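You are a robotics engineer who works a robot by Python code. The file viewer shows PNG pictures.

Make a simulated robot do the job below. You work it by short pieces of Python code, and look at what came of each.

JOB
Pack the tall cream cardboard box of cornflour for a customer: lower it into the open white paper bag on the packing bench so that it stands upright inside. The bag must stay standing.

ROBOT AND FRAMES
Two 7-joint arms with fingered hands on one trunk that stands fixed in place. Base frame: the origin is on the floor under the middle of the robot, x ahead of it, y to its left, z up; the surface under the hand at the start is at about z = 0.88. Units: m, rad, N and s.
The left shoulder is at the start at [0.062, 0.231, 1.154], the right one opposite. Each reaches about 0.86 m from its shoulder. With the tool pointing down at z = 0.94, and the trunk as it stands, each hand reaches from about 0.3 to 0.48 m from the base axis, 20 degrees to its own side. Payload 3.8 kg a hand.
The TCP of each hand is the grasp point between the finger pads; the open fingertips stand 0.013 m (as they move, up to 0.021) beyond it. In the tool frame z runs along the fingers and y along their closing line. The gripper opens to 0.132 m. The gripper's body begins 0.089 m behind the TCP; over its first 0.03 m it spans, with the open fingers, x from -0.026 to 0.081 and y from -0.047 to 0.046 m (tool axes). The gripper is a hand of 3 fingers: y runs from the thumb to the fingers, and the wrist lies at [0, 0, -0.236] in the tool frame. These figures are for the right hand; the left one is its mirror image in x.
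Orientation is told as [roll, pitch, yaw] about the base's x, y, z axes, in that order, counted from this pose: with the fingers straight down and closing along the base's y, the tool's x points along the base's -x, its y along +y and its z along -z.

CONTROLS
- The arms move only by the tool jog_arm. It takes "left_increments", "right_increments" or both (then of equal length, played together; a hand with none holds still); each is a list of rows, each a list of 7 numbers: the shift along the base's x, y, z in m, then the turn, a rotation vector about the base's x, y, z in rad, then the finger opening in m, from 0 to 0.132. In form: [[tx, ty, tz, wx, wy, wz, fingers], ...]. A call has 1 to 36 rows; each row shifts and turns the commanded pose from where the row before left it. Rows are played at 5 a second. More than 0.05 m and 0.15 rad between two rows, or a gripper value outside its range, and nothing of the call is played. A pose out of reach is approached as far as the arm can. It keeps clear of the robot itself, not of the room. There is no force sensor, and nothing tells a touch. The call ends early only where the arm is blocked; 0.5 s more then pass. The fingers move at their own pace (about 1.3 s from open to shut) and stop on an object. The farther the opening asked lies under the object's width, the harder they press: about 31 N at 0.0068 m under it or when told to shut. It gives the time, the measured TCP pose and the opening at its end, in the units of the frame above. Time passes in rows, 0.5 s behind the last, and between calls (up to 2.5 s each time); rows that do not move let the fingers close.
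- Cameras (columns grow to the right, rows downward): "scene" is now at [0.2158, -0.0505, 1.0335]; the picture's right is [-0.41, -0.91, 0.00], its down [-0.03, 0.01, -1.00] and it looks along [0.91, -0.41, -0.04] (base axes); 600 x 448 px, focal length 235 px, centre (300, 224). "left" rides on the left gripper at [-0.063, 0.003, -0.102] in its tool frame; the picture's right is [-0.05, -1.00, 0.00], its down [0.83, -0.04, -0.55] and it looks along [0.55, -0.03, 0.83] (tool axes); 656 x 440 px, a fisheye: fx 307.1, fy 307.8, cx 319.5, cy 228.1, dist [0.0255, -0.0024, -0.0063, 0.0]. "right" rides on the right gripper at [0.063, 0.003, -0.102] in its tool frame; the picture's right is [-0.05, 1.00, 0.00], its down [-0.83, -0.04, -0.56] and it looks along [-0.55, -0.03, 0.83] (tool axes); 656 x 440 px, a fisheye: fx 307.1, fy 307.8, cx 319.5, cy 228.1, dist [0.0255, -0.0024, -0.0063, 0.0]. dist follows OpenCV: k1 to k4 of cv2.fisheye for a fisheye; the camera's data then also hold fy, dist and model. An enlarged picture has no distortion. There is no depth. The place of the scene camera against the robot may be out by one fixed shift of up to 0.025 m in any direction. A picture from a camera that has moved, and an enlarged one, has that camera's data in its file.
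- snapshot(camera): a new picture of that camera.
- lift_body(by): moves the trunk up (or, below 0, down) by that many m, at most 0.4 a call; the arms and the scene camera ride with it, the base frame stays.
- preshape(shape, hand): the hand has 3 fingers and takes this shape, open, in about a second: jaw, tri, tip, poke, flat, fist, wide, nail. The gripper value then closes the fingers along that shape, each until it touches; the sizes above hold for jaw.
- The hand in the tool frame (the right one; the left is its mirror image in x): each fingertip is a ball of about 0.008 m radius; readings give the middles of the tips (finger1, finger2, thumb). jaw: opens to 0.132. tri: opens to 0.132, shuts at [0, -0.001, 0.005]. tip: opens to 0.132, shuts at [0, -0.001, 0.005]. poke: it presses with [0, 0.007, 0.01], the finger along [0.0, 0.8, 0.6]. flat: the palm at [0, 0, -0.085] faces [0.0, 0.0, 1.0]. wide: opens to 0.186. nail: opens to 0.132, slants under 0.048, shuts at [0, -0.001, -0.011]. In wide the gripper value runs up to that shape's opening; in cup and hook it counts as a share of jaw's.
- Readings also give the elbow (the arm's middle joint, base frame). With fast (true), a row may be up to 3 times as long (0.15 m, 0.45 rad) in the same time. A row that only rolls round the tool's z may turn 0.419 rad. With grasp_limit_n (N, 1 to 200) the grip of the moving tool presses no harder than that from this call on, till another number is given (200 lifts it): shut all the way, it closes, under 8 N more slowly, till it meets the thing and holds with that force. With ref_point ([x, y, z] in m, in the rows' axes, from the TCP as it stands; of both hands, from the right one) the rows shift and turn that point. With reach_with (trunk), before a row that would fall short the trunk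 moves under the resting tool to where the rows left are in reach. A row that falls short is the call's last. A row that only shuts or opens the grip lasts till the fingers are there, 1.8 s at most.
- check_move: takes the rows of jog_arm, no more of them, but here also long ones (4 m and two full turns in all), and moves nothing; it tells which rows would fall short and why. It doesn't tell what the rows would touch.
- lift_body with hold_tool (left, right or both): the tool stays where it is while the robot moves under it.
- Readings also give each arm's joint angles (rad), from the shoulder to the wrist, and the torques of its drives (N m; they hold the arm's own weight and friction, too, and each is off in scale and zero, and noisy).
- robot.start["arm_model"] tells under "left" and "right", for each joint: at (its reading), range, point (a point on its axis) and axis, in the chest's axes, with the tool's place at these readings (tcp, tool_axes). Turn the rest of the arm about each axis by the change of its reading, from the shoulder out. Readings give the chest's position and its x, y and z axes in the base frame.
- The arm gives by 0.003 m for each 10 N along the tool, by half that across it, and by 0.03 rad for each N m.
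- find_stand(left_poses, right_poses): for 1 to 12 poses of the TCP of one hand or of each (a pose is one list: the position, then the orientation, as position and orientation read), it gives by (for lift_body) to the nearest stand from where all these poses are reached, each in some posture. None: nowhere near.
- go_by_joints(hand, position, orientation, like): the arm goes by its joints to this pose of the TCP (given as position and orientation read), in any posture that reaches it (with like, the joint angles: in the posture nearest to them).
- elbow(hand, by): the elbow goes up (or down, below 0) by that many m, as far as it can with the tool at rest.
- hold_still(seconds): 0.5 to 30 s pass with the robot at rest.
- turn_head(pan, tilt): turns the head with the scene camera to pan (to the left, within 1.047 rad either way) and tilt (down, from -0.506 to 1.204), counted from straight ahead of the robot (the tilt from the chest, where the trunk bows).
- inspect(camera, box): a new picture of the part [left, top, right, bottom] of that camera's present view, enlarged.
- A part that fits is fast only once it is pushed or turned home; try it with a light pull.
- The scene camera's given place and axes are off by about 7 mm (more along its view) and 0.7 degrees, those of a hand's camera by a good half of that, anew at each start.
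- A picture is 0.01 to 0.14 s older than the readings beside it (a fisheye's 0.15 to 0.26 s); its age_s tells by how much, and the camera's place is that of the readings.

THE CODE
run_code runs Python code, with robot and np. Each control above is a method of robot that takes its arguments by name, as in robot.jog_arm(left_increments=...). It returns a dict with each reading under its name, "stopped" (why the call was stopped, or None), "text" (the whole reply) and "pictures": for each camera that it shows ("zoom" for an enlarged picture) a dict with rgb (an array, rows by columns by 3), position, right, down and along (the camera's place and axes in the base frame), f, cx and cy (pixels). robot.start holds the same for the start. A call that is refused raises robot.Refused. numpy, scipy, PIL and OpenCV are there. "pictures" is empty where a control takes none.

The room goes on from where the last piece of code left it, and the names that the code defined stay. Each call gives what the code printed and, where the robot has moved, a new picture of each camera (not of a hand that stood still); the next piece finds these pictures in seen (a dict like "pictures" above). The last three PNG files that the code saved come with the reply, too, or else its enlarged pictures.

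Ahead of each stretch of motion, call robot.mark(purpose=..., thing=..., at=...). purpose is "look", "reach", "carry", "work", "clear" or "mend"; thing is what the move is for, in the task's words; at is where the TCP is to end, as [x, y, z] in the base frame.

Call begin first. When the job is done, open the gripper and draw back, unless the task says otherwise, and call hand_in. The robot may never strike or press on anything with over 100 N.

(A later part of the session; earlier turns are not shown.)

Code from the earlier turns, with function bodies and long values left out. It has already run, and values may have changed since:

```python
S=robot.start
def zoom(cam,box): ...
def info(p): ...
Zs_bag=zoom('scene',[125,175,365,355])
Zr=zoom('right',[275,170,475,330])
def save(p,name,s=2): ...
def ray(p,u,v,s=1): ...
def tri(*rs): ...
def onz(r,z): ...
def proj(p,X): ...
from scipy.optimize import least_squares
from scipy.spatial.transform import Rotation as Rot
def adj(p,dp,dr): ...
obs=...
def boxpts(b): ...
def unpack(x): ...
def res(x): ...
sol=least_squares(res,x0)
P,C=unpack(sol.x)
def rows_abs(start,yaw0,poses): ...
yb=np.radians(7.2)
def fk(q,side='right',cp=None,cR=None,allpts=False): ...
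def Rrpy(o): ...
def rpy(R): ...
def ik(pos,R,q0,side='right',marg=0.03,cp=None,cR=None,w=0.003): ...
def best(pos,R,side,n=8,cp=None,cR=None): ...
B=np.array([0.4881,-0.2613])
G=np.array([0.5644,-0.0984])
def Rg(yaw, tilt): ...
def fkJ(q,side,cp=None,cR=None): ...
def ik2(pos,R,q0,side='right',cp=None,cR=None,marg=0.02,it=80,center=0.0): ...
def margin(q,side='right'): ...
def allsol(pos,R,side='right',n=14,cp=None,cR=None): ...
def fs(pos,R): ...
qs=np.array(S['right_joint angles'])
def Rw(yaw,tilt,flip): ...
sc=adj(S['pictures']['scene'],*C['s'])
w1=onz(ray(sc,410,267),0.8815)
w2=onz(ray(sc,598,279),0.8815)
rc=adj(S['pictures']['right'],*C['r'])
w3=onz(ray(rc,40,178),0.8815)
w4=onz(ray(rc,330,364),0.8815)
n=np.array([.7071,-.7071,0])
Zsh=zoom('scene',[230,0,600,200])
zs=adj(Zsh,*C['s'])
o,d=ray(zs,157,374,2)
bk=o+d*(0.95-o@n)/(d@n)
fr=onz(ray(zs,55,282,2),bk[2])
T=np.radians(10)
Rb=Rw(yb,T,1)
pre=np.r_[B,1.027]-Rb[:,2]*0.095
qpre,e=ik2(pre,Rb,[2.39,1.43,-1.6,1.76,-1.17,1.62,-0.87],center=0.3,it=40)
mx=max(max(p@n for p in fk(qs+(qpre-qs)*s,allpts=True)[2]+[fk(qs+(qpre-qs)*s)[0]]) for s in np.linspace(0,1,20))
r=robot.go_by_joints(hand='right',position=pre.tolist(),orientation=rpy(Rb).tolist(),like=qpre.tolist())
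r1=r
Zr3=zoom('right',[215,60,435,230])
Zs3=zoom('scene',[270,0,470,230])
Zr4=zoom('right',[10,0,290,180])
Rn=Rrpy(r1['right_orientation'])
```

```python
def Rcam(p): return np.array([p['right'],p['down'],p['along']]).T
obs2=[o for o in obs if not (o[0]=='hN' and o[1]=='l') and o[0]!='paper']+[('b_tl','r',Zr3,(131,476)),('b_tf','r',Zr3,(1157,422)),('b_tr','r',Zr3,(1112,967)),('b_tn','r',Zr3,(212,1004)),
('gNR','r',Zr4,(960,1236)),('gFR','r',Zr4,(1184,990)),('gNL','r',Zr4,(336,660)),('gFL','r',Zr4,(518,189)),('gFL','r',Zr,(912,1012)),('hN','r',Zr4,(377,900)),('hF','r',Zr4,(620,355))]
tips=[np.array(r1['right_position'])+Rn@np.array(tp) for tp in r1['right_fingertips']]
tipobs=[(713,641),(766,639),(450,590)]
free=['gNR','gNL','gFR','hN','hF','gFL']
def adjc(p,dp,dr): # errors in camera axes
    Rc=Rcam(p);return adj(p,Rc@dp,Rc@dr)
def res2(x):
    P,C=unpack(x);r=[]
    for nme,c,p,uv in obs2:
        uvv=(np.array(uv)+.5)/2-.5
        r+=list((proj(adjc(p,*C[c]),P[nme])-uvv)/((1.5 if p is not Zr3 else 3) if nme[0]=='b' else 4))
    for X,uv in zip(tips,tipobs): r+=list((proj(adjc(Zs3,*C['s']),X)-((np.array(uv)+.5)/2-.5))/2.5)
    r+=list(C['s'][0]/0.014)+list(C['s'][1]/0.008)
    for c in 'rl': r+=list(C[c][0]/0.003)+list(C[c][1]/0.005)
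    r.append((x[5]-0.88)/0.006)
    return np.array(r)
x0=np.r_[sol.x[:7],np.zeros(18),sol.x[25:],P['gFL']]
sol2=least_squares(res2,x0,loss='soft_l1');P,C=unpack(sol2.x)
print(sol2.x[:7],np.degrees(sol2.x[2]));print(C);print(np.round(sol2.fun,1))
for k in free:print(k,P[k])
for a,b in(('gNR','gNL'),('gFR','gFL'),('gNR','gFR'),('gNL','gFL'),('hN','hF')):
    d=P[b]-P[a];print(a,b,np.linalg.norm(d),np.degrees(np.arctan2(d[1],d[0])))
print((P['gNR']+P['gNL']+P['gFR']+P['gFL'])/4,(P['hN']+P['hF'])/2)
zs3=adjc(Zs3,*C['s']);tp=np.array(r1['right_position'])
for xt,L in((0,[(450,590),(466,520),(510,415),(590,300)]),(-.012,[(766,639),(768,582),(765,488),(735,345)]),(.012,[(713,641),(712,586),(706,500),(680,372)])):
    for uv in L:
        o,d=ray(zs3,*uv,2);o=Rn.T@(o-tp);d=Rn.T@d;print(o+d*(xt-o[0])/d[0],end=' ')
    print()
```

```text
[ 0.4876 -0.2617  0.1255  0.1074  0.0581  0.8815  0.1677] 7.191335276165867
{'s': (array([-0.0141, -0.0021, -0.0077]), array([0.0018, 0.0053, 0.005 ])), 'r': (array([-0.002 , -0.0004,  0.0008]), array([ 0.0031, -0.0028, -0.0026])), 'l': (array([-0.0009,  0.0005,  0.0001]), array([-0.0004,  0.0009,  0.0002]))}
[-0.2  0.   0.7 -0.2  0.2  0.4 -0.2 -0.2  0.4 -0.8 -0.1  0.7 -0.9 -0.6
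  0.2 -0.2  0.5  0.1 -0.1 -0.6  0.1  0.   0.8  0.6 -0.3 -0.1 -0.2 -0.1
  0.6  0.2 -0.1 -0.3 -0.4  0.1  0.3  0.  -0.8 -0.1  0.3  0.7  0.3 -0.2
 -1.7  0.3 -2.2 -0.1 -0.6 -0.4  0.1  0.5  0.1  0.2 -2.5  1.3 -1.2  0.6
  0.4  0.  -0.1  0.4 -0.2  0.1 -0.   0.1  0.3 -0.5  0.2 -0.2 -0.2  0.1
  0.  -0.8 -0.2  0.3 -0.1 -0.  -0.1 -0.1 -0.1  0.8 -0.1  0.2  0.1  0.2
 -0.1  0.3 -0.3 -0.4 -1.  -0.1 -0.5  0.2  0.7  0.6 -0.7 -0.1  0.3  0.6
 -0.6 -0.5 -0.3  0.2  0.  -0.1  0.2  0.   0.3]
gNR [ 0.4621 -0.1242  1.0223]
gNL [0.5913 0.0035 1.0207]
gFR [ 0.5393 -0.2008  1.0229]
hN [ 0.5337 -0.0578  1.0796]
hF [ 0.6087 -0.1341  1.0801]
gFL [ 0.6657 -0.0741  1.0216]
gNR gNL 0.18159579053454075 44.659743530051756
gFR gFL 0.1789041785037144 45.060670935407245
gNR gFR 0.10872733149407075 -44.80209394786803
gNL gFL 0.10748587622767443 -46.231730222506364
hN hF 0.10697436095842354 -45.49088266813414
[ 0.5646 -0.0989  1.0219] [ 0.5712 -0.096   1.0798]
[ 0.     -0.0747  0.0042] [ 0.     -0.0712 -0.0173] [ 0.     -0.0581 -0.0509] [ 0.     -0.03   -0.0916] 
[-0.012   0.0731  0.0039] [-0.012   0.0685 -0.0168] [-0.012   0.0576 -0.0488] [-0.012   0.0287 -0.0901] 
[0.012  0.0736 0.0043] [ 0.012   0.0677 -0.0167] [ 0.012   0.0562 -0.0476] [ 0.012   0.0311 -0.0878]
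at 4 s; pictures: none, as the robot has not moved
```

```python
from scipy.interpolate import PchipInterpolator
B=sol2.x[:2].copy();yb=sol2.x[2];G=np.array([0.5650,-0.0985]);yg=np.radians(45.0-90)
U=np.array([np.cos(yg+np.pi/2),np.sin(yg+np.pi/2)]);V=np.array([-U[1],U[0]])
ZG=1.031
def torows(p,R,poses):
    rows=[]
    for q,Rq,w in poses:
        rows.append([float(a) for a in np.r_[np.array(q)-p,Rot.from_matrix(Rq@R.T).as_rotvec(),w]]);p=np.array(q);R=Rq
    return rows
def ease(n): 
    s=np.arange(1,n+1)/n;return s*s*(3-2*s)
Rb=Rw(yb,T,1);pg=np.r_[B,ZG]
cur=np.array(r1['right_position'])
down=[(pre+(pg-pre)*s,Rb,.132) for s in ease(6)]
u0,v0=(B-G)@U,(B-G)@V;print(u0,v0)
def spl(K,n,w):
    K=np.array(K,float);d=np.r_[0,np.cumsum(np.linalg.norm(np.diff(K*[1,1,1,.15],axis=0),axis=1))];f=PchipInterpolator(d/d[-1],K)
    s=np.arange(1,n+1)/n;s=0.35*s+0.65*s*s*(3-2*s)
    return [(np.r_[G+U*k[0]+V*k[1],k[2]],Rw(yb+(yg-yb)*k[3],T,1),w) for k in f(s)]
lift=spl([(u0,v0,ZG,0),(u0,v0,1.06,0),(u0,v0+.001,1.11,.15),(u0+.002,v0+.012,1.165,.5),(-.152,-.022,1.198,.85),(-.12,0,1.205,1)],14,0)
place=spl([(-.12,0,1.205,1),(-.06,0,1.205,1),(-.012,0,1.2,1),(0,0,1.18,1),(0,0,1.12,1),(0,0,ZG,1)],16,0)
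rows=torows(pre,Rb,down+lift+place)
print(len(rows),np.abs(np.array(rows)[:,:6]).max(0))
ck=robot.check_move(right_increments=rows);print(ck['text'])
if 'fall short' not in ck['text']:
    r=robot.jog_arm(right_increments=torows(pre,Rb,down)+[[0,0,0,0,0,0,0.0]],grasp_limit_n=22)
    r2=r;print(r['text'])
```

```text
-0.17014464855458142 -0.06061560058600969
36 [0.0162 0.0162 0.0232 0.     0.     0.1207]
every row is in reach
right fingertips at the last pose, as now bent (base frame): [[0.522, -0.16, 1.028], [0.505, -0.143, 1.024], [0.619, -0.046, 1.027]]
t: 11.2
left_position: [0.3022, 0.0245, 1.2677]
left_orientation: [-0.004, -0.001, 0.001]
left_width: 0.1318
left_shape: jaw
left_fingertips: [[-0.0133, 0.0738, 0.0058], [0.0119, 0.0738, 0.0051], [-0.0006, -0.0752, 0.0037]]
left_joint angles: [2.731, 0.878, -1.314, 1.602, -0.695, 1.859, -0.072]
left_joint torques: [9.98, 2.62, 4.22, -4.24, -0.16, 0.0, -0.01]
left_elbow: [0.266, 0.2982, 1.3967]
right_position: [0.4904, -0.2522, 1.0502]
right_orientation: [-0.087, 0.2, -3.036]
right_width: 0.0374
right_shape: jaw
right_fingertips: [[0.0118, -0.011, -0.0017], [-0.0123, -0.0109, -0.0033], [0.0005, -0.0656, 0.0018]]
right_joint angles: [2.269, 1.51, -1.644, 1.918, -1.236, 1.358, -0.833]
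right_joint torques: [-3.8, -0.4, -7.83, 1.83, -2.51, 5.41, -0.79]
right_elbow: [0.2279, -0.487, 1.2676]
right joints allow a turn about the tool's z of: [3.84, -2.094]
trunk travel left (down, up): [-0.425, 0.057]
chest position: [0.0225, 0.0027, 1.1282]
chest axes: [[0.9402, -0.0007, -0.3406], [-0.0001, 1.0, -0.0022], [0.3406, 0.0021, 0.9402]]
head pan, tilt: [-0.421, 0.035]
at 11 s; pictures: scene, right
```

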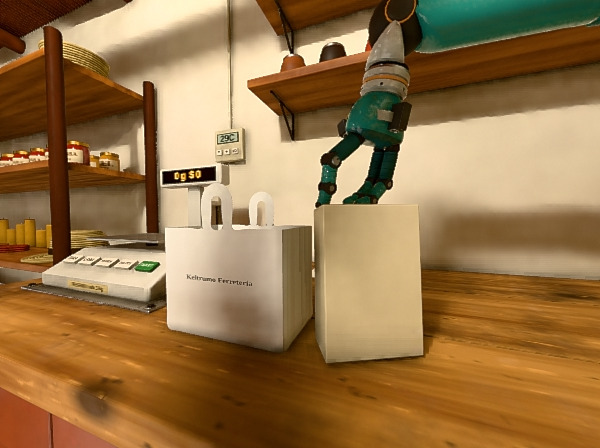

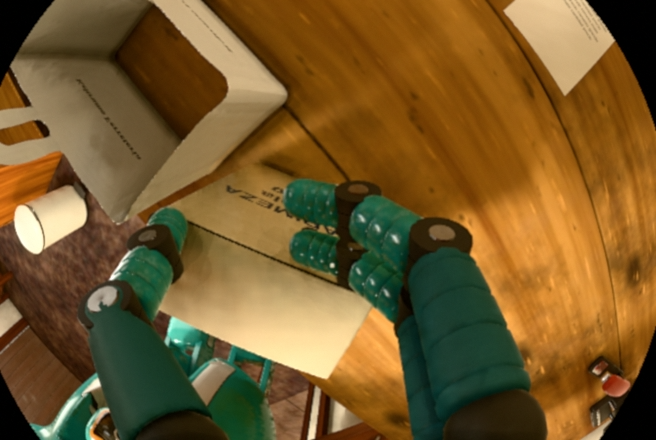

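```python
print(r2['stopped'],[k for k in r2.keys()])
Za=zoom('scene',[270,90,470,380]);save(Za,'a.png');print(info(Za))
Zb=zoom('right',[90,120,430,400]);save(Zb,'b.png');print(info(Zb))
Zc=zoom('left',[440,0,640,120]);save(Zc,'c.png');print(info(Zc))
Rn=Rrpy(r2['right_orientation'])
for tp in r2['right_fingertips']: print(np.array(r2['right_position'])+Rn@np.array(tp))
print(np.array(torows(pre,Rb,down)))
```

```text
None ['stopped', 'text', 't', 'left_position', 'left_orientation', 'left_width', 'left_shape', 'left_fingertips', 'left_joint angles', 'left_joint torques', 'left_elbow', 'right_position', 'right_orientation', 'right_width', 'right_shape', 'right_fingertips', 'right_joint angles', 'right_joint torques', 'right_elbow', "right joints allow a turn about the tool's z of", 'trunk travel left (down, up)', 'chest position', 'chest axes', 'head pan, tilt', 'pictures']
{'position': [0.2146, -0.0484, 1.0341], 'right': [-0.4081, -0.9129, 0.0015], 'down': [-0.0312, 0.0123, -0.9994], 'along': [0.9124, -0.4079, -0.0336], 'f': 362.3, 'cx': 191.9, 'cy': 207.0, 'age_s': 0.035, 'rgb': (448, 600, 3)}
{'position': [0.533, -0.2588, 1.1627], 'right': [0.0661, -0.9932, -0.0957], 'down': [-0.9217, -0.0975, 0.3754], 'along': [-0.3822, 0.0634, -0.9219], 'f': 447.4, 'cx': 468.7, 'cy': 253.5, 'age_s': 0.183, 'rgb': (656, 656, 3)}
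{'position': [0.3646, 0.0277, 1.3711], 'right': [0.0534, -0.9985, 0.0043], 'down': [-0.8319, -0.0421, 0.5533], 'along': [-0.5523, -0.0331, -0.833], 'f': 372.8, 'cx': -143.5, 'cy': 799.2, 'age_s': 0.168, 'rgb': (656, 656, 3)}
[ 0.5002 -0.2403  1.0551]
[ 0.4765 -0.243   1.0519]
[ 0.4832 -0.1871  1.0541]
[[ 0.0012  0.0001 -0.0066  0.      0.      0.      0.132 ]
 [ 0.0029  0.0003 -0.0166  0.      0.      0.      0.132 ]
 [ 0.0038  0.0004 -0.0216  0.      0.      0.      0.132 ]
 [ 0.0038  0.0004 -0.0216  0.      0.      0.      0.132 ]
 [ 0.0029  0.0003 -0.0166  0.      0.      0.      0.132 ]
 [ 0.0012  0.0001 -0.0066  0.      0.      0.      0.132 ]]
at 14 s; pictures: a.png, b.png, c.png
```

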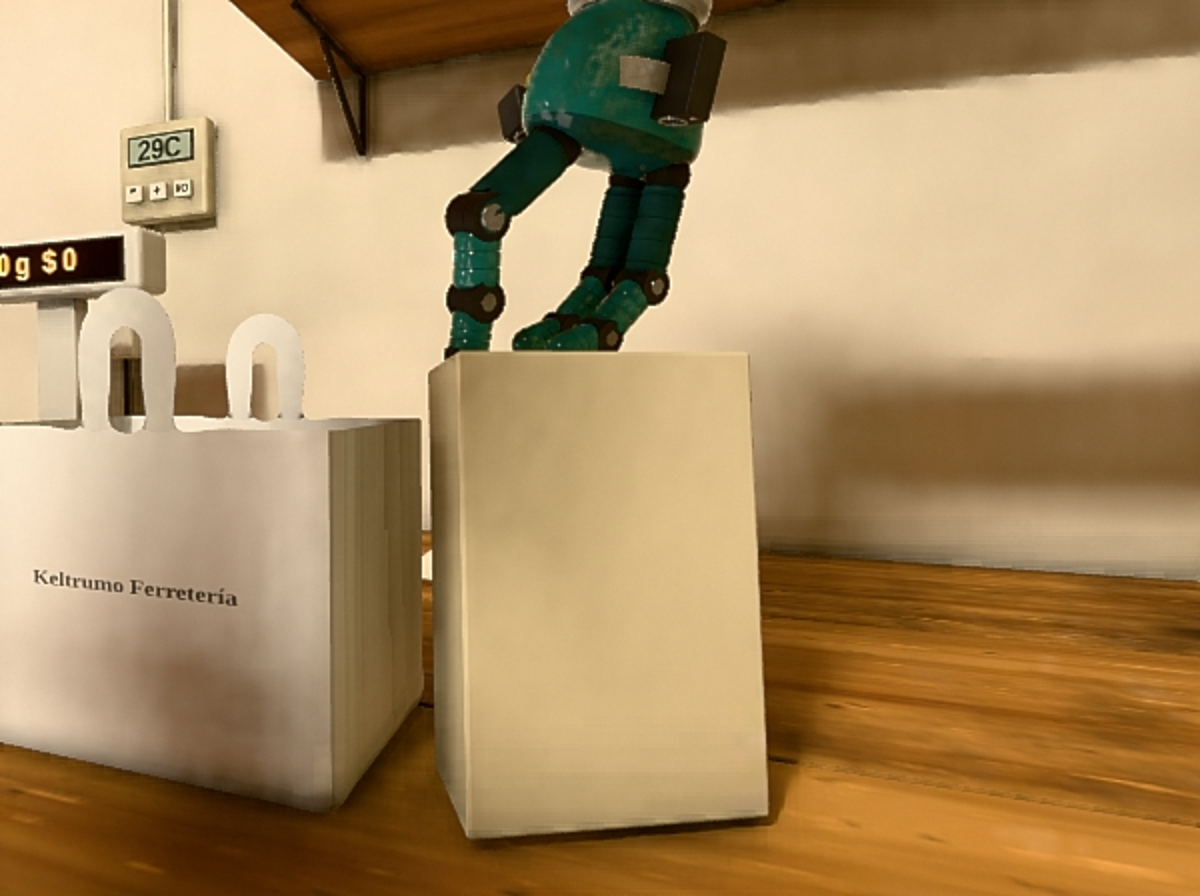

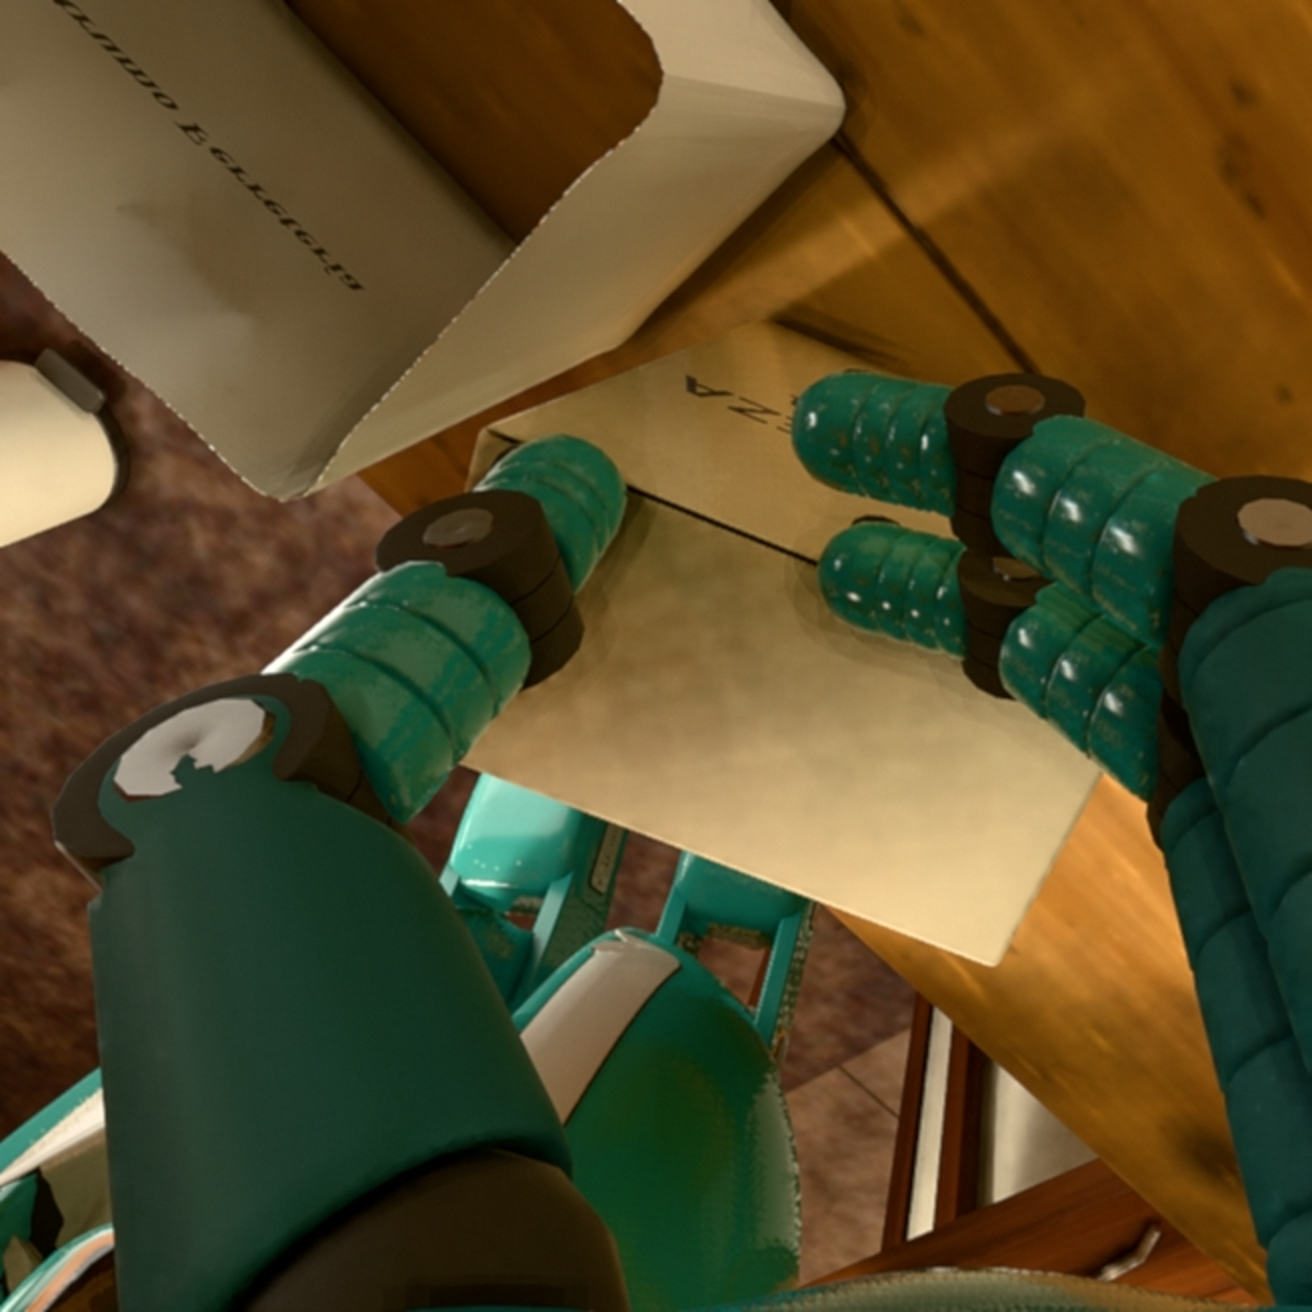

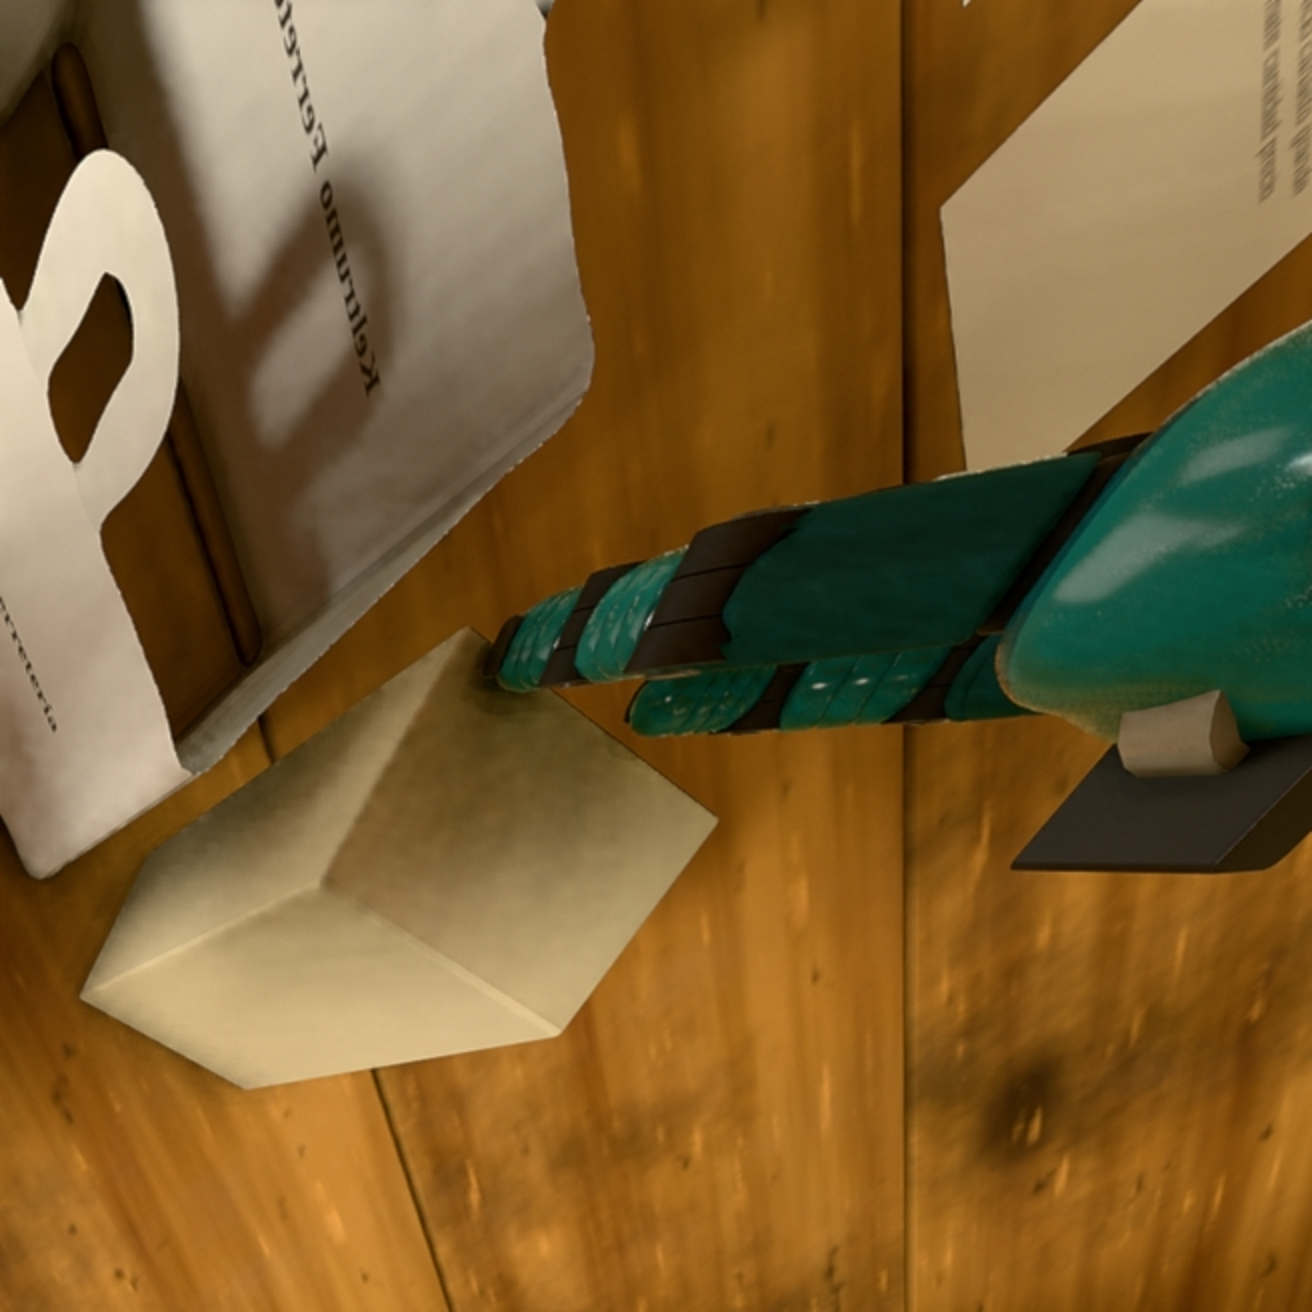

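```python
robot.mark(purpose='mend',thing='tall cream cardboard box of cornflour',at=[float(pg[0]),float(pg[1]),float(pg[2]+0.08)])
rows=[[0,0,.012,0,0,0,.125],[0,0,.012,0,0,0,.125],[0,0,.014,0,0,0,.125],[0,0,.02,0,0,0,.125],[0,0,.016,0,0,0,.125],[0,0,.006,0,0,0,.125]]
r3=robot.jog_arm(right_increments=rows);print(r3['text'])
```

```text
t: 16.7
left_position: [0.3028, 0.0204, 1.2682]
left_orientation: [-0.003, -0.001, 0.001]
left_width: 0.1318
left_shape: jaw
left_fingertips: [[-0.0133, 0.0738, 0.0058], [0.0119, 0.0738, 0.0051], [-0.0006, -0.0752, 0.0037]]
left_joint angles: [2.731, 0.878, -1.314, 1.602, -0.695, 1.859, -0.072]
left_joint torques: [9.83, 2.46, 4.09, -4.24, -0.16, 0.06, -0.06]
left_elbow: [0.2654, 0.2987, 1.3981]
right_position: [0.4862, -0.2606, 1.1113]
right_orientation: [0.0, 0.177, -3.015]
right_width: 0.1249
right_shape: jaw
right_fingertips: [[0.0121, 0.0699, 0.0063], [-0.0118, 0.0706, 0.0052], [0.0002, -0.0719, 0.0037]]
right_joint angles: [2.389, 1.457, -1.613, 1.819, -1.194, 1.566, -0.85]
right_joint torques: [10.52, -0.41, 6.08, -2.48, -0.17, -0.18, 0.01]
right_elbow: [0.232, -0.4702, 1.2926]
right joints allow a turn about the tool's z of: [3.84, -2.094]
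trunk travel left (down, up): [-0.425, 0.057]
chest position: [0.0247, 0.0003, 1.1287]
chest axes: [[0.94, 0.0, -0.3411], [0.0, 1.0, 0.0], [0.3411, 0.0, 0.94]]
head pan, tilt: [-0.421, 0.035]
at 17 s; pictures: scene, right
```

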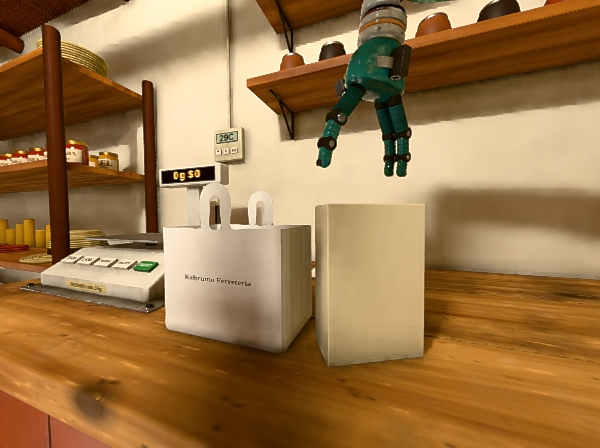

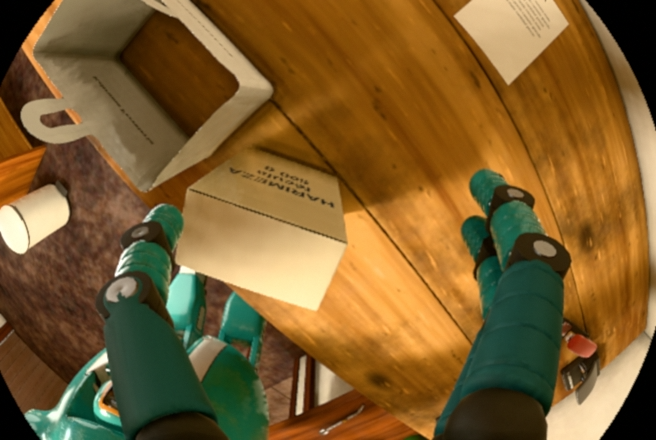

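```python
Za=zoom('scene',[270,130,470,380]);save(Za,'a.png');print(info(Za))
Zb=zoom('right',[160,130,370,330]);save(Zb,'b.png');print(info(Zb))
Zc=zoom('left',[440,0,640,120]);save(Zc,'c.png');print(info(Zc))
Rn=Rrpy(r3['right_orientation'])
for tp in r3['right_fingertips']:
    X=np.array(r3['right_position'])+Rn@np.array(tp);print(X,proj(adjc(Za,*C['s']),X)*2+.5)
```

```text
{'position': [0.216, -0.0506, 1.0342], 'right': [-0.4081, -0.9129, 0.0], 'down': [-0.0326, 0.0146, -0.9994], 'along': [0.9123, -0.4079, -0.0357], 'f': 420.3, 'cx': 174.6, 'cy': 168.4, 'age_s': 0.046, 'rgb': (448, 600, 3)}
{'position': [0.5308, -0.2571, 1.2222], 'right': [0.0759, -0.9971, -0.0078], 'down': [-0.9131, -0.0726, 0.4013], 'along': [-0.4008, -0.0233, -0.9159], 'f': 861.7, 'cx': 508.0, 'cy': 321.3, 'age_s': 0.174, 'rgb': (656, 656, 3)}
{'position': [0.3667, 0.0242, 1.3711], 'right': [0.0538, -0.9985, 0.0008], 'down': [-0.8319, -0.0443, 0.5532], 'along': [-0.5523, -0.0304, -0.8331], 'f': 372.8, 'cx': -143.5, 'cy': 799.2, 'age_s': 0.181, 'rgb': (656, 656, 3)}
[ 0.5079 -0.3283  1.1072] [668.018  153.0862]
[ 0.4845 -0.332   1.1041] [715.1604 151.7402]
[ 0.478  -0.1892  1.1077] [438.2995 109.4938]
at 17 s; pictures: a.png, b.png, c.png
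```

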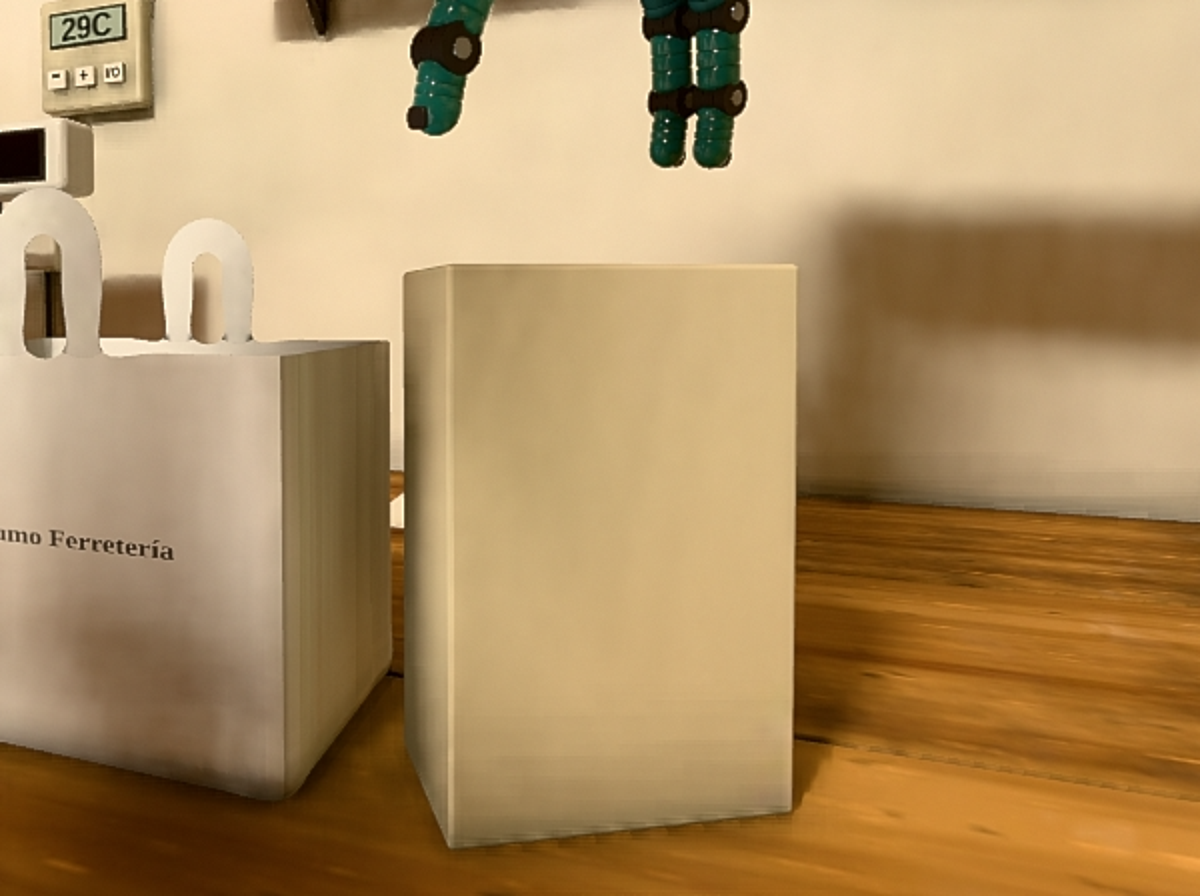

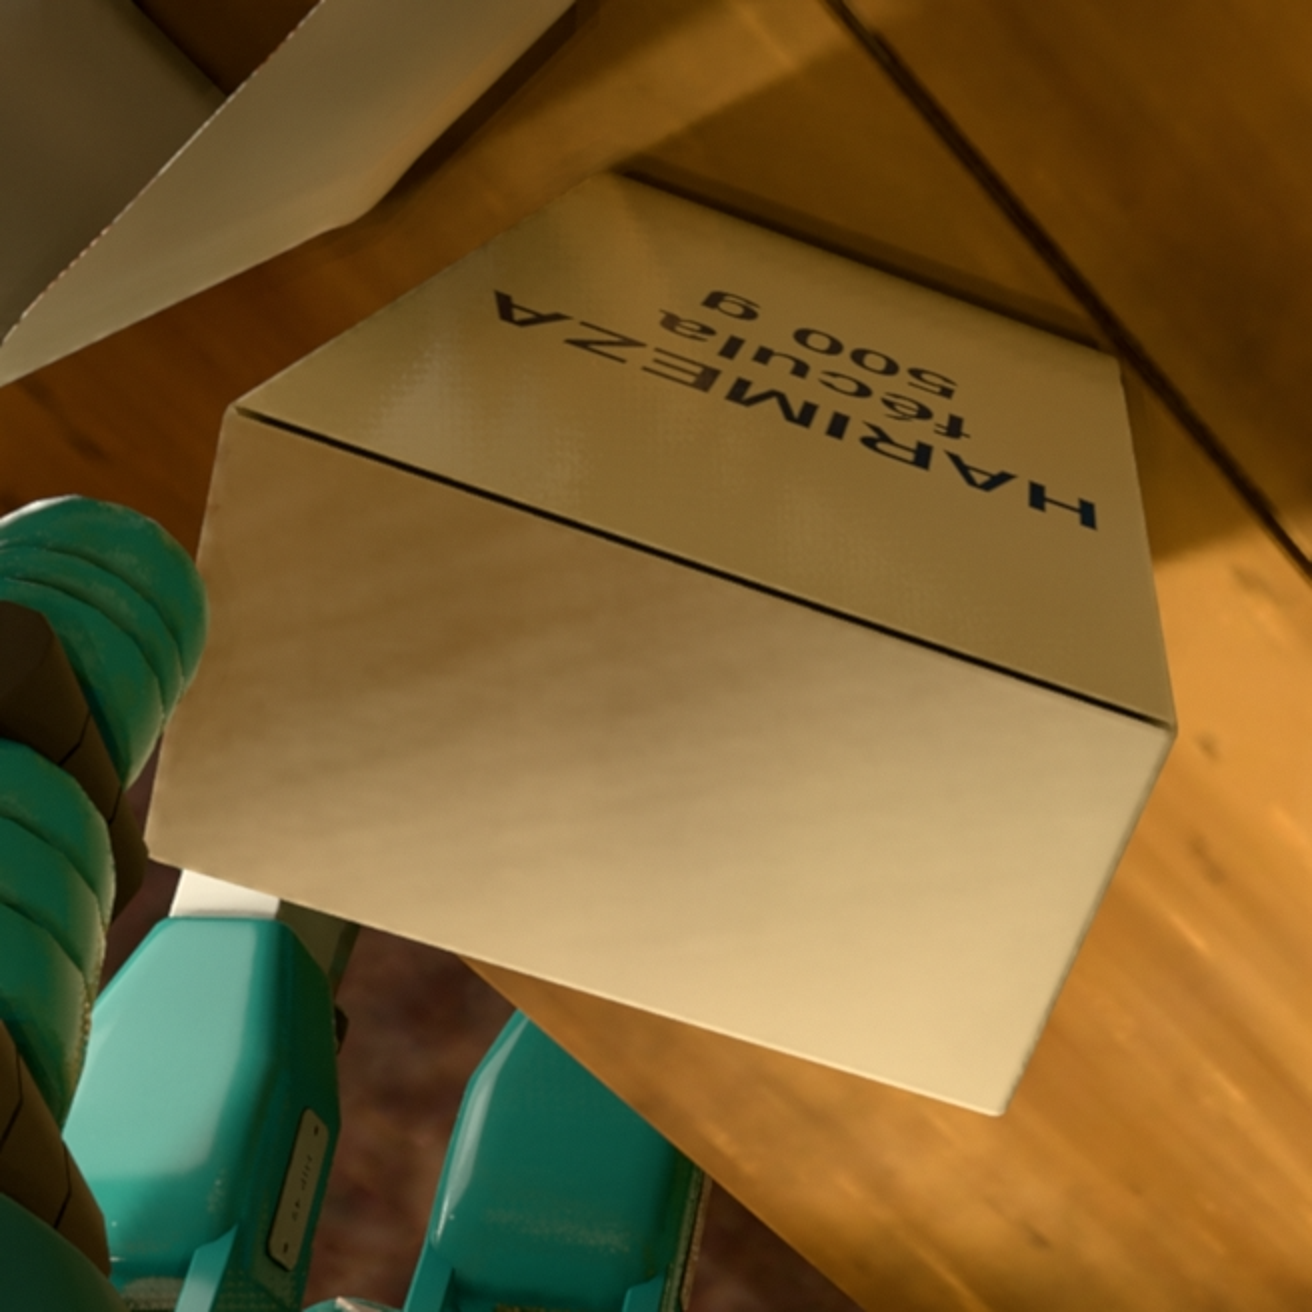

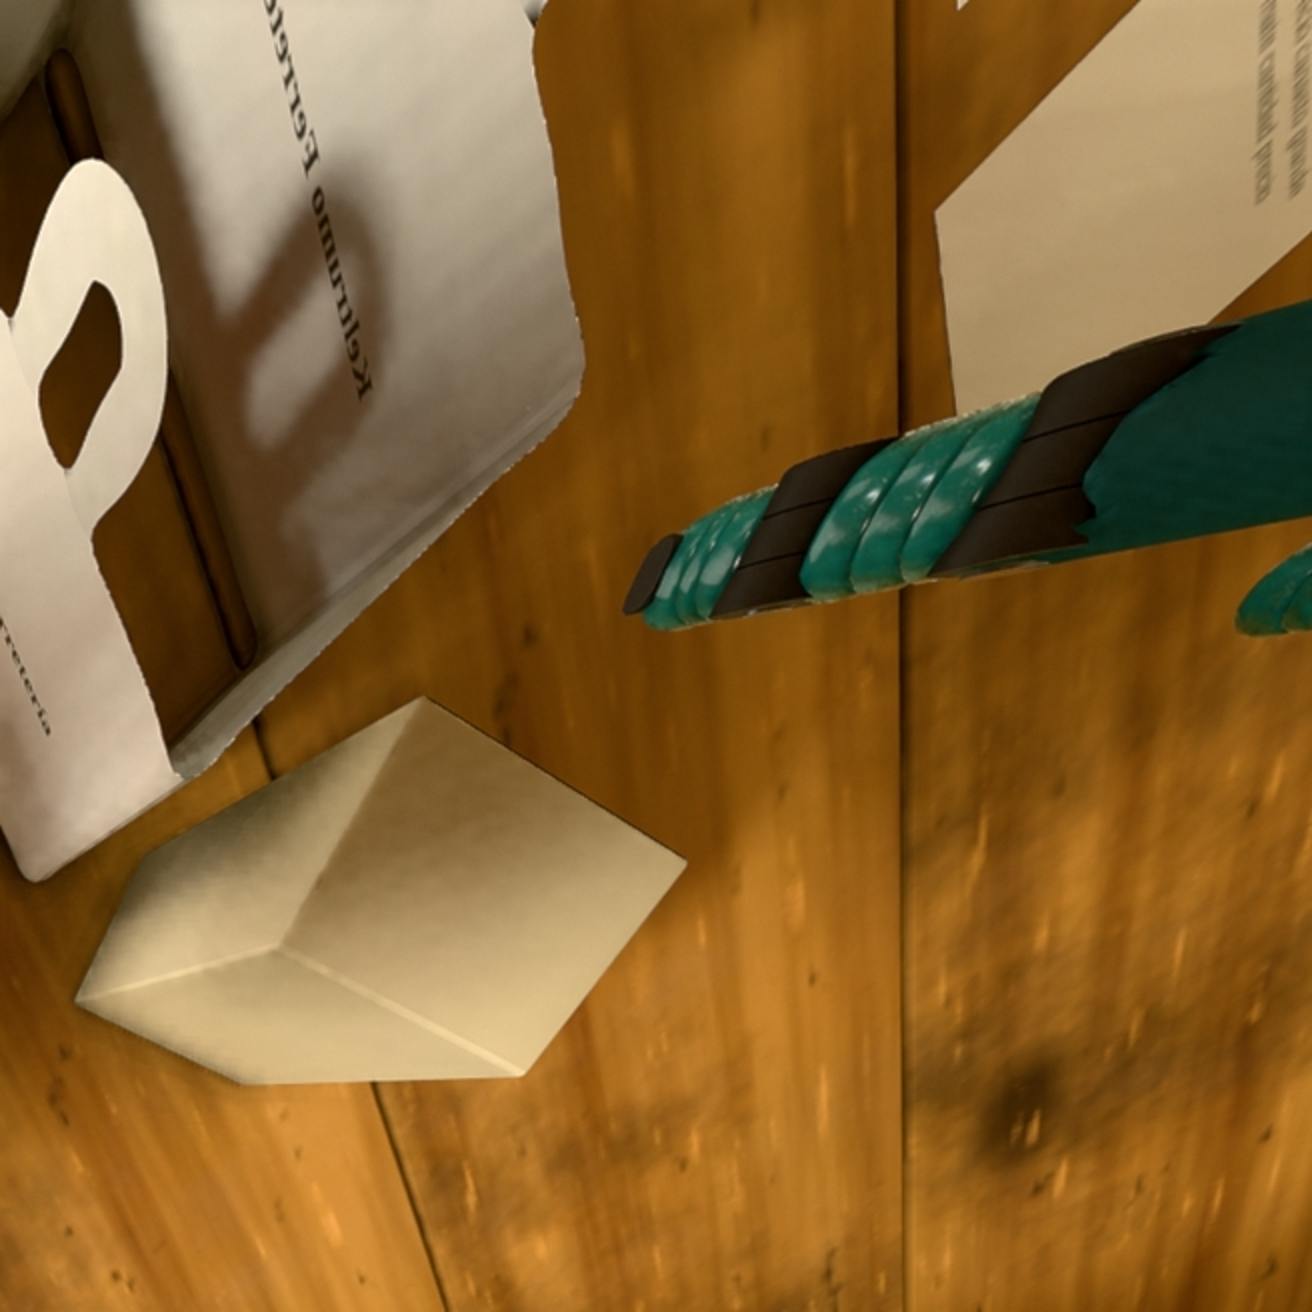

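```python
ob=[('b_tn','s',Za,(451,264)),('b_tr','s',Za,(798,264)),('b_tl','s',Za,(403,272)),('b_bn','s',Za,(452,849)),('b_br','s',Za,(792,811)),('b_bl','s',Za,(406,746)),
('b_tl','r',Zb,(228,403)),('b_tf','r',Zb,(1179,726)),('b_tr','r',Zb,(1004,1117)),('b_tn','r',Zb,(143,855)),('b_bl','r',Zb,(608,170)),('b_bf','r',Zb,(1117,357)),
('b_tn','l',Zc,(279,947)),('b_tl','l',Zc,(423,696)),('b_tf','l',Zc,(688,861)),('b_tr','l',Zc,(524,1076)),('b_bn','l',Zc,(75,1001)),('b_br','l',Zc,(243,1084))]
def resb(x):
    Pb=boxpts(np.r_[x[:3],sol2.x[3:7]])
    return np.concatenate([(proj(adjc(p,*C[c]),Pb[k])-((np.array(uv)+.5)/2-.5))/p['f']*np.linalg.norm(Pb[k]-p['position'])*1000 for k,c,p,uv in ob])
sb=least_squares(resb,[.44,-.23,-.3]);print(sb.x,np.degrees(sb.x[2]),np.round(sb.fun,1))
B=sb.x[:2];yb=sb.x[2];Pb=boxpts(np.r_[sb.x,sol2.x[3:7]])
for k in('b_tn','b_tl','b_tf','b_tr'):print(k,Pb[k],(Pb[k][:2]-G)@U,(Pb[k][:2]-G)@V)
for k in free:print(k,(P[k][:2]-G)@U,(P[k][:2]-G)@V,P[k][2])
# handle legs from the first scene zoom
zb=adjc(Zs_bag,*C['s'])
for nm,v,L in(('near',.0545,[(380,262),(374,150),(531,150),(530,265)]),('far',-.0545,[(620,245),(616,150),(742,150),(739,247)])):
    for uv in L:
        o,d=ray(zb,*uv,2);tt=(v-(o[:2]-G)@V)/(d[:2]@V);X=o+tt*d;print(nm,round((X[:2]-G)@U,4),round(X[2],4))
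def Rnar(ybox,tilt): return Rg(ybox+1.5*np.pi,-tilt)
qn=np.array(r3['right_joint angles'])
for tl in(20,30,40):
    q=qn.copy();q[6]-=1.1;print(tl)
    for xy,z,y in((B,1.1,yb),(B,1.028,yb),(B,1.19,yb),(G-.12*U,1.2,yg),(G-.02*U,1.2,yg),(G-.02*U,1.028,yg)):
        R=Rnar(y,np.radians(tl));q,e=ik2(np.r_[xy,z],R,q,center=0.3,it=40)
        pts=fk(q,allpts=True)[2];print('   ',xy,z,np.round(q,2),round(e,4),round(margin(q),2),np.round(pts[3],2),np.round(pts[5],2))
```

```text
[ 0.4326 -0.2182 -0.2751] -15.764471815057867 [-0.1 -0.2 -0.3  0.2  1.   0.1 -0.3 -0.9 -0.8  0.   0.4 -1.  -1.3  1.1
 -0.1  1.3 -0.5  1.7 -1.4  1.6 -2.2  0.5 -0.2  1.2  0.2 -0.5  1.2 -1.1
  1.5 -0.1  0.5 -0.4 -1.2  1.6  0.5  0.8]
b_tn [ 0.4192 -0.1586  1.0492] -0.14558514222762498 0.060614827244583634
b_tl [ 0.4752 -0.1744  1.0492] -0.11718641637818397 0.009875196102364899
b_tf [ 0.446  -0.2777  1.0492] -0.21089988271400936 -0.04257577720905732
b_tr [ 0.39   -0.2619  1.0492] -0.23929860856345037 0.008163853933161401
gNR -0.09087810561535811 0.05457786856459649 1.02233973822763
gNL 0.09070698060652607 0.053499495475051194 1.0206890677167668
gFR -0.09050255525557833 -0.054147280585780944 1.022917248380789
hN 0.0066415481247597075 0.05089291516332294 1.07955901842372
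hF 0.005725064966467538 -0.05607629676031648 1.080070547034039
gFL 0.0883965339003898 -0.05395784291285565 1.0215811725513764
near 0.0246 1.0216
near 0.0259 1.0507
near -0.023 1.0497
near -0.0222 1.0215
far 0.0225 1.0224
far 0.0237 1.0553
far -0.025 1.0543
far -0.0236 1.0221
20
    [ 0.4326 -0.2182] 1.1 [ 2.25  1.61 -1.47  1.98 -0.97  1.4  -2.  ] 0.0 0.53 [ 0.2  -0.5   1.27] [ 0.41 -0.3   1.32]
    [ 0.4326 -0.2182] 1.028 [ 2.09  1.63 -1.49  2.09 -1.08  1.23 -2.  ] 0.0 0.42 [ 0.2  -0.51  1.25] [ 0.41 -0.3   1.25]
    [ 0.4326 -0.2182] 1.19 [ 2.35  1.53 -1.34  1.77 -0.89  1.63 -1.97] 0.0 0.37 [ 0.22 -0.48  1.29] [ 0.41 -0.3   1.41]
    [ 0.4801 -0.1834] 1.2 [ 2.41  1.38 -1.38  1.72 -1.06  1.57 -1.4 ] 0.0 0.43 [ 0.25 -0.45  1.31] [ 0.42 -0.24  1.42]
    [ 0.5509 -0.1126] 1.2 [ 2.4   1.09 -1.43  1.41 -1.11  1.54 -1.45] 0.0 0.47 [ 0.3  -0.38  1.32] [ 0.49 -0.17  1.42]
    [ 0.5509 -0.1126] 1.028 [ 2.14  1.16 -1.51  1.75 -1.32  1.19 -1.3 ] 0.0 0.76 [ 0.32 -0.41  1.25] [ 0.49 -0.17  1.25]
30
    [ 0.4326 -0.2182] 1.1 [ 2.18  1.72 -1.45  2.02 -0.89  1.25 -2.11] 0.0 0.5 [ 0.17 -0.52  1.25] [ 0.4  -0.33  1.3 ]
    [ 0.4326 -0.2182] 1.028 [ 2.01  1.74 -1.48  2.11 -0.99  1.07 -2.14] 0.0 0.4 [ 0.17 -0.53  1.24] [ 0.4  -0.33  1.23]
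    [ 0.4326 -0.2182] 1.19 [ 2.24  1.64 -1.26  1.82 -0.82  1.5  -2.03] 0.0 0.51 [ 0.19 -0.51  1.27] [ 0.4  -0.33  1.39]
    [ 0.4801 -0.1834] 1.2 [ 2.3   1.5  -1.26  1.86 -1.1   1.42 -1.38] 0.0 0.59 [ 0.23 -0.48  1.28] [ 0.4  -0.27  1.4 ]
    [ 0.5509 -0.1126] 1.2 [ 2.29  1.2  -1.29  1.59 -1.2   1.39 -1.38] 0.0 0.61 [ 0.29 -0.41  1.29] [ 0.47 -0.2   1.4 ]
    [ 0.5509 -0.1126] 1.028 [ 2.01  1.26 -1.39  1.9  -1.45  1.05 -1.24] 0.0 0.62 [ 0.3  -0.44  1.23] [ 0.47 -0.2   1.23]
40
    [ 0.4326 -0.2182] 1.1 [ 2.11  1.82 -1.47  2.05 -0.77  1.1  -2.26] 0.0 0.47 [ 0.15 -0.53  1.24] [ 0.39 -0.36  1.28]
    [ 0.4326 -0.2182] 1.028 [ 1.94  1.82 -1.51  2.13 -0.84  0.92 -2.34] 0.0 0.39 [ 0.15 -0.54  1.23] [ 0.39 -0.36  1.21]
    [ 0.4326 -0.2182] 1.19 [ 2.15  1.74 -1.25  1.87 -0.72  1.34 -2.14] 0.0 0.64 [ 0.17 -0.52  1.25] [ 0.39 -0.36  1.37]
    [ 0.4801 -0.1834] 1.2 [ 2.21  1.62 -1.2   1.98 -1.13  1.22 -1.38] 0.0 0.53 [ 0.2  -0.5   1.27] [ 0.37 -0.29  1.38]
    [ 0.5509 -0.1126] 1.2 [ 2.2   1.31 -1.21  1.75 -1.26  1.21 -1.33] 0.0 0.76 [ 0.28 -0.44  1.27] [ 0.44 -0.22  1.38]
    [ 0.5509 -0.1126] 1.028 [ 1.9   1.36 -1.34  2.02 -1.59  0.87 -1.17] 0.0 0.49 [ 0.28 -0.47  1.21] [ 0.44 -0.22  1.21]
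at 17 s; pictures: none, as the robot has not moved
```

```python
from scipy.spatial.transform import Slerp
T2=np.radians(30);Rb2=Rnar(yb,T2);Lb=np.array([-np.sin(yb),np.cos(yb)])
ZG=1.031;OFF=-0.008
pg2=np.r_[B+OFF*Lb,ZG];pre2=pg2-Rb2[:,2]*0.08
pc=pg+np.array([0,0,.08]);Rc=Rb
sl=Slerp([0,1],Rot.from_matrix([Rc,Rb2]));print('angle',Rot.from_matrix(Rb2@Rc.T).magnitude(),pre2,pg2)
n1=12;s=np.arange(1,n1+1)/n1;s=0.5*s+0.5*s*s*(3-2*s)
seq=[(pc+(pre2-pc)*a,sl(a).as_matrix(),0.125+(0.10-0.125)*min(1,a*1.5)) for a in s]
seq+=[(pre2+(pg2-pre2)*a,Rb2,0.10) for a in(.12,.32,.54,.74,.88,.97,1)]
for p_,R_,w in seq[:13]:
    print(round(min((p_+R_@np.array([x,y,.012]))[2] for x,y in((.012,w/2+.008),(-.012,w/2+.008),(0,-w/2-.008)))-.008,3),end=' ')
rows=torows(pc,Rc,seq);print(max(np.linalg.norm(r_[3:6]) for r_ in rows))
# the carry, checked for reach too
def Rpath(f): return Rnar(yb+(yg-yb)*f,T2)
ckp=[(pg2+[0,0,.17],Rb2,0),(np.r_[G-.125*U,1.205],Rpath(1),0),(np.r_[G-.026*U,1.205],Rpath(1),0),(np.r_[G-.026*U,ZG],Rpath(1),0)]
ck=robot.check_move(right_increments=torows(pc,Rc,seq+ckp));print(ck['text'])
if 'fall short' not in ck['text']:
    robot.mark(purpose='reach',thing='tall cream cardboard box of cornflour',at=pg2.tolist())
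    r4=robot.jog_arm(right_increments=rows);print(r4['text'])
```

```text
angle 1.2152455420774289 [ 0.4195 -0.2644  1.1003] [ 0.4304 -0.2259  1.031 ]
1.088 1.086 1.084 1.082 1.081 1.079 1.078 1.077 1.076 1.076 1.076 1.076 1.068 0.12588481020362274
every row is in reach
right fingertips at the last pose, as now bent (base frame): [[0.606, -0.157, 1.032], [0.591, -0.172, 1.021], [0.497, -0.064, 1.027]]
t: 21.6
left_position: [0.3046, 0.0213, 1.269]
left_orientation: [-0.003, 0.001, 0.001]
left_width: 0.1318
left_shape: jaw
left_fingertips: [[-0.0133, 0.0738, 0.0058], [0.0119, 0.0738, 0.0051], [-0.0006, -0.0752, 0.0037]]
left_joint angles: [2.726, 0.88, -1.316, 1.606, -0.695, 1.855, -0.072]
left_joint torques: [10.23, 2.25, 4.08, -4.43, -0.12, 0.06, -0.04]
left_elbow: [0.2644, 0.2966, 1.3986]
right_position: [0.4303, -0.2271, 1.031]
right_orientation: [-0.003, 0.523, -1.85]
right_width: 0.0983
right_shape: jaw
right_fingertips: [[0.0119, 0.0569, 0.0053], [-0.0118, 0.059, 0.0054], [-0.0002, -0.0587, 0.0046]]
right_joint angles: [2.079, 1.754, -1.566, 2.105, -0.963, 1.075, -2.178]
right_joint torques: [8.69, 1.16, 6.54, -1.9, 0.28, -0.27, 0.02]
right_elbow: [0.1637, -0.5254, 1.241]
right joints allow a turn about the tool's z of: [5.236, -0.698]
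trunk travel left (down, up): [-0.425, 0.057]
chest position: [0.0231, 0.0001, 1.1308]
chest axes: [[0.941, 0.0, -0.3384], [0.0, 1.0, 0.0], [0.3384, 0.0, 0.941]]
head pan, tilt: [-0.421, 0.035]
at 22 s; pictures: scene, right
```

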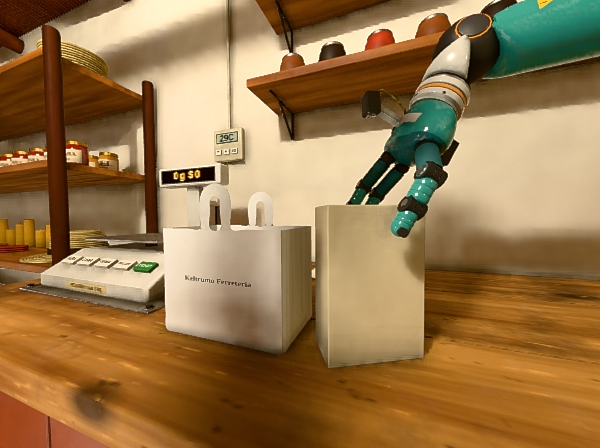

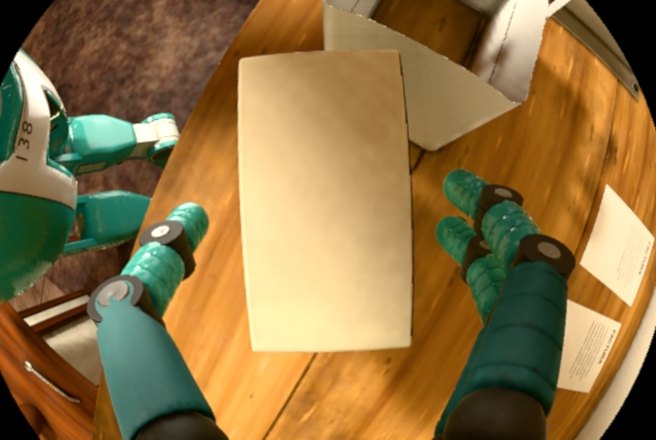

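```python
r5=robot.jog_arm(right_increments=[[0,0,0,0,0,0,0.048]],grasp_limit_n=22);print(r5['text'])
Za=zoom('scene',[290,80,490,300]);save(Za,'a.png')
```

```text
t: 23.2
left_position: [0.3048, 0.0213, 1.2689]
left_orientation: [-0.003, 0.001, 0.001]
left_width: 0.1318
left_shape: jaw
left_fingertips: [[-0.0133, 0.0738, 0.0058], [0.0119, 0.0738, 0.0051], [-0.0006, -0.0752, 0.0037]]
left_joint angles: [2.726, 0.88, -1.316, 1.606, -0.695, 1.855, -0.072]
left_joint torques: [10.36, 2.36, 4.12, -4.56, -0.16, 0.08, -0.01]
left_elbow: [0.2644, 0.2966, 1.3986]
right_position: [0.4308, -0.227, 1.0309]
right_orientation: [-0.001, 0.523, -1.848]
right_width: 0.054
right_shape: jaw
right_fingertips: [[0.0118, 0.0331, 0.0059], [-0.0123, 0.0336, 0.0047], [-0.0009, -0.0376, 0.0042]]
right_joint angles: [2.079, 1.754, -1.566, 2.105, -0.963, 1.075, -2.178]
right_joint torques: [7.94, 0.68, 6.19, -1.29, 0.39, -0.16, 0.05]
right_elbow: [0.1637, -0.5254, 1.241]
right joints allow a turn about the tool's z of: [5.236, -0.698]
trunk travel left (down, up): [-0.425, 0.057]
chest position: [0.0233, 0.0001, 1.1308]
chest axes: [[0.941, 0.0, -0.3385], [0.0, 1.0, 0.0], [0.3385, 0.0, 0.941]]
head pan, tilt: [-0.421, 0.035]
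at 23 s; pictures: scene, right, a.png
```

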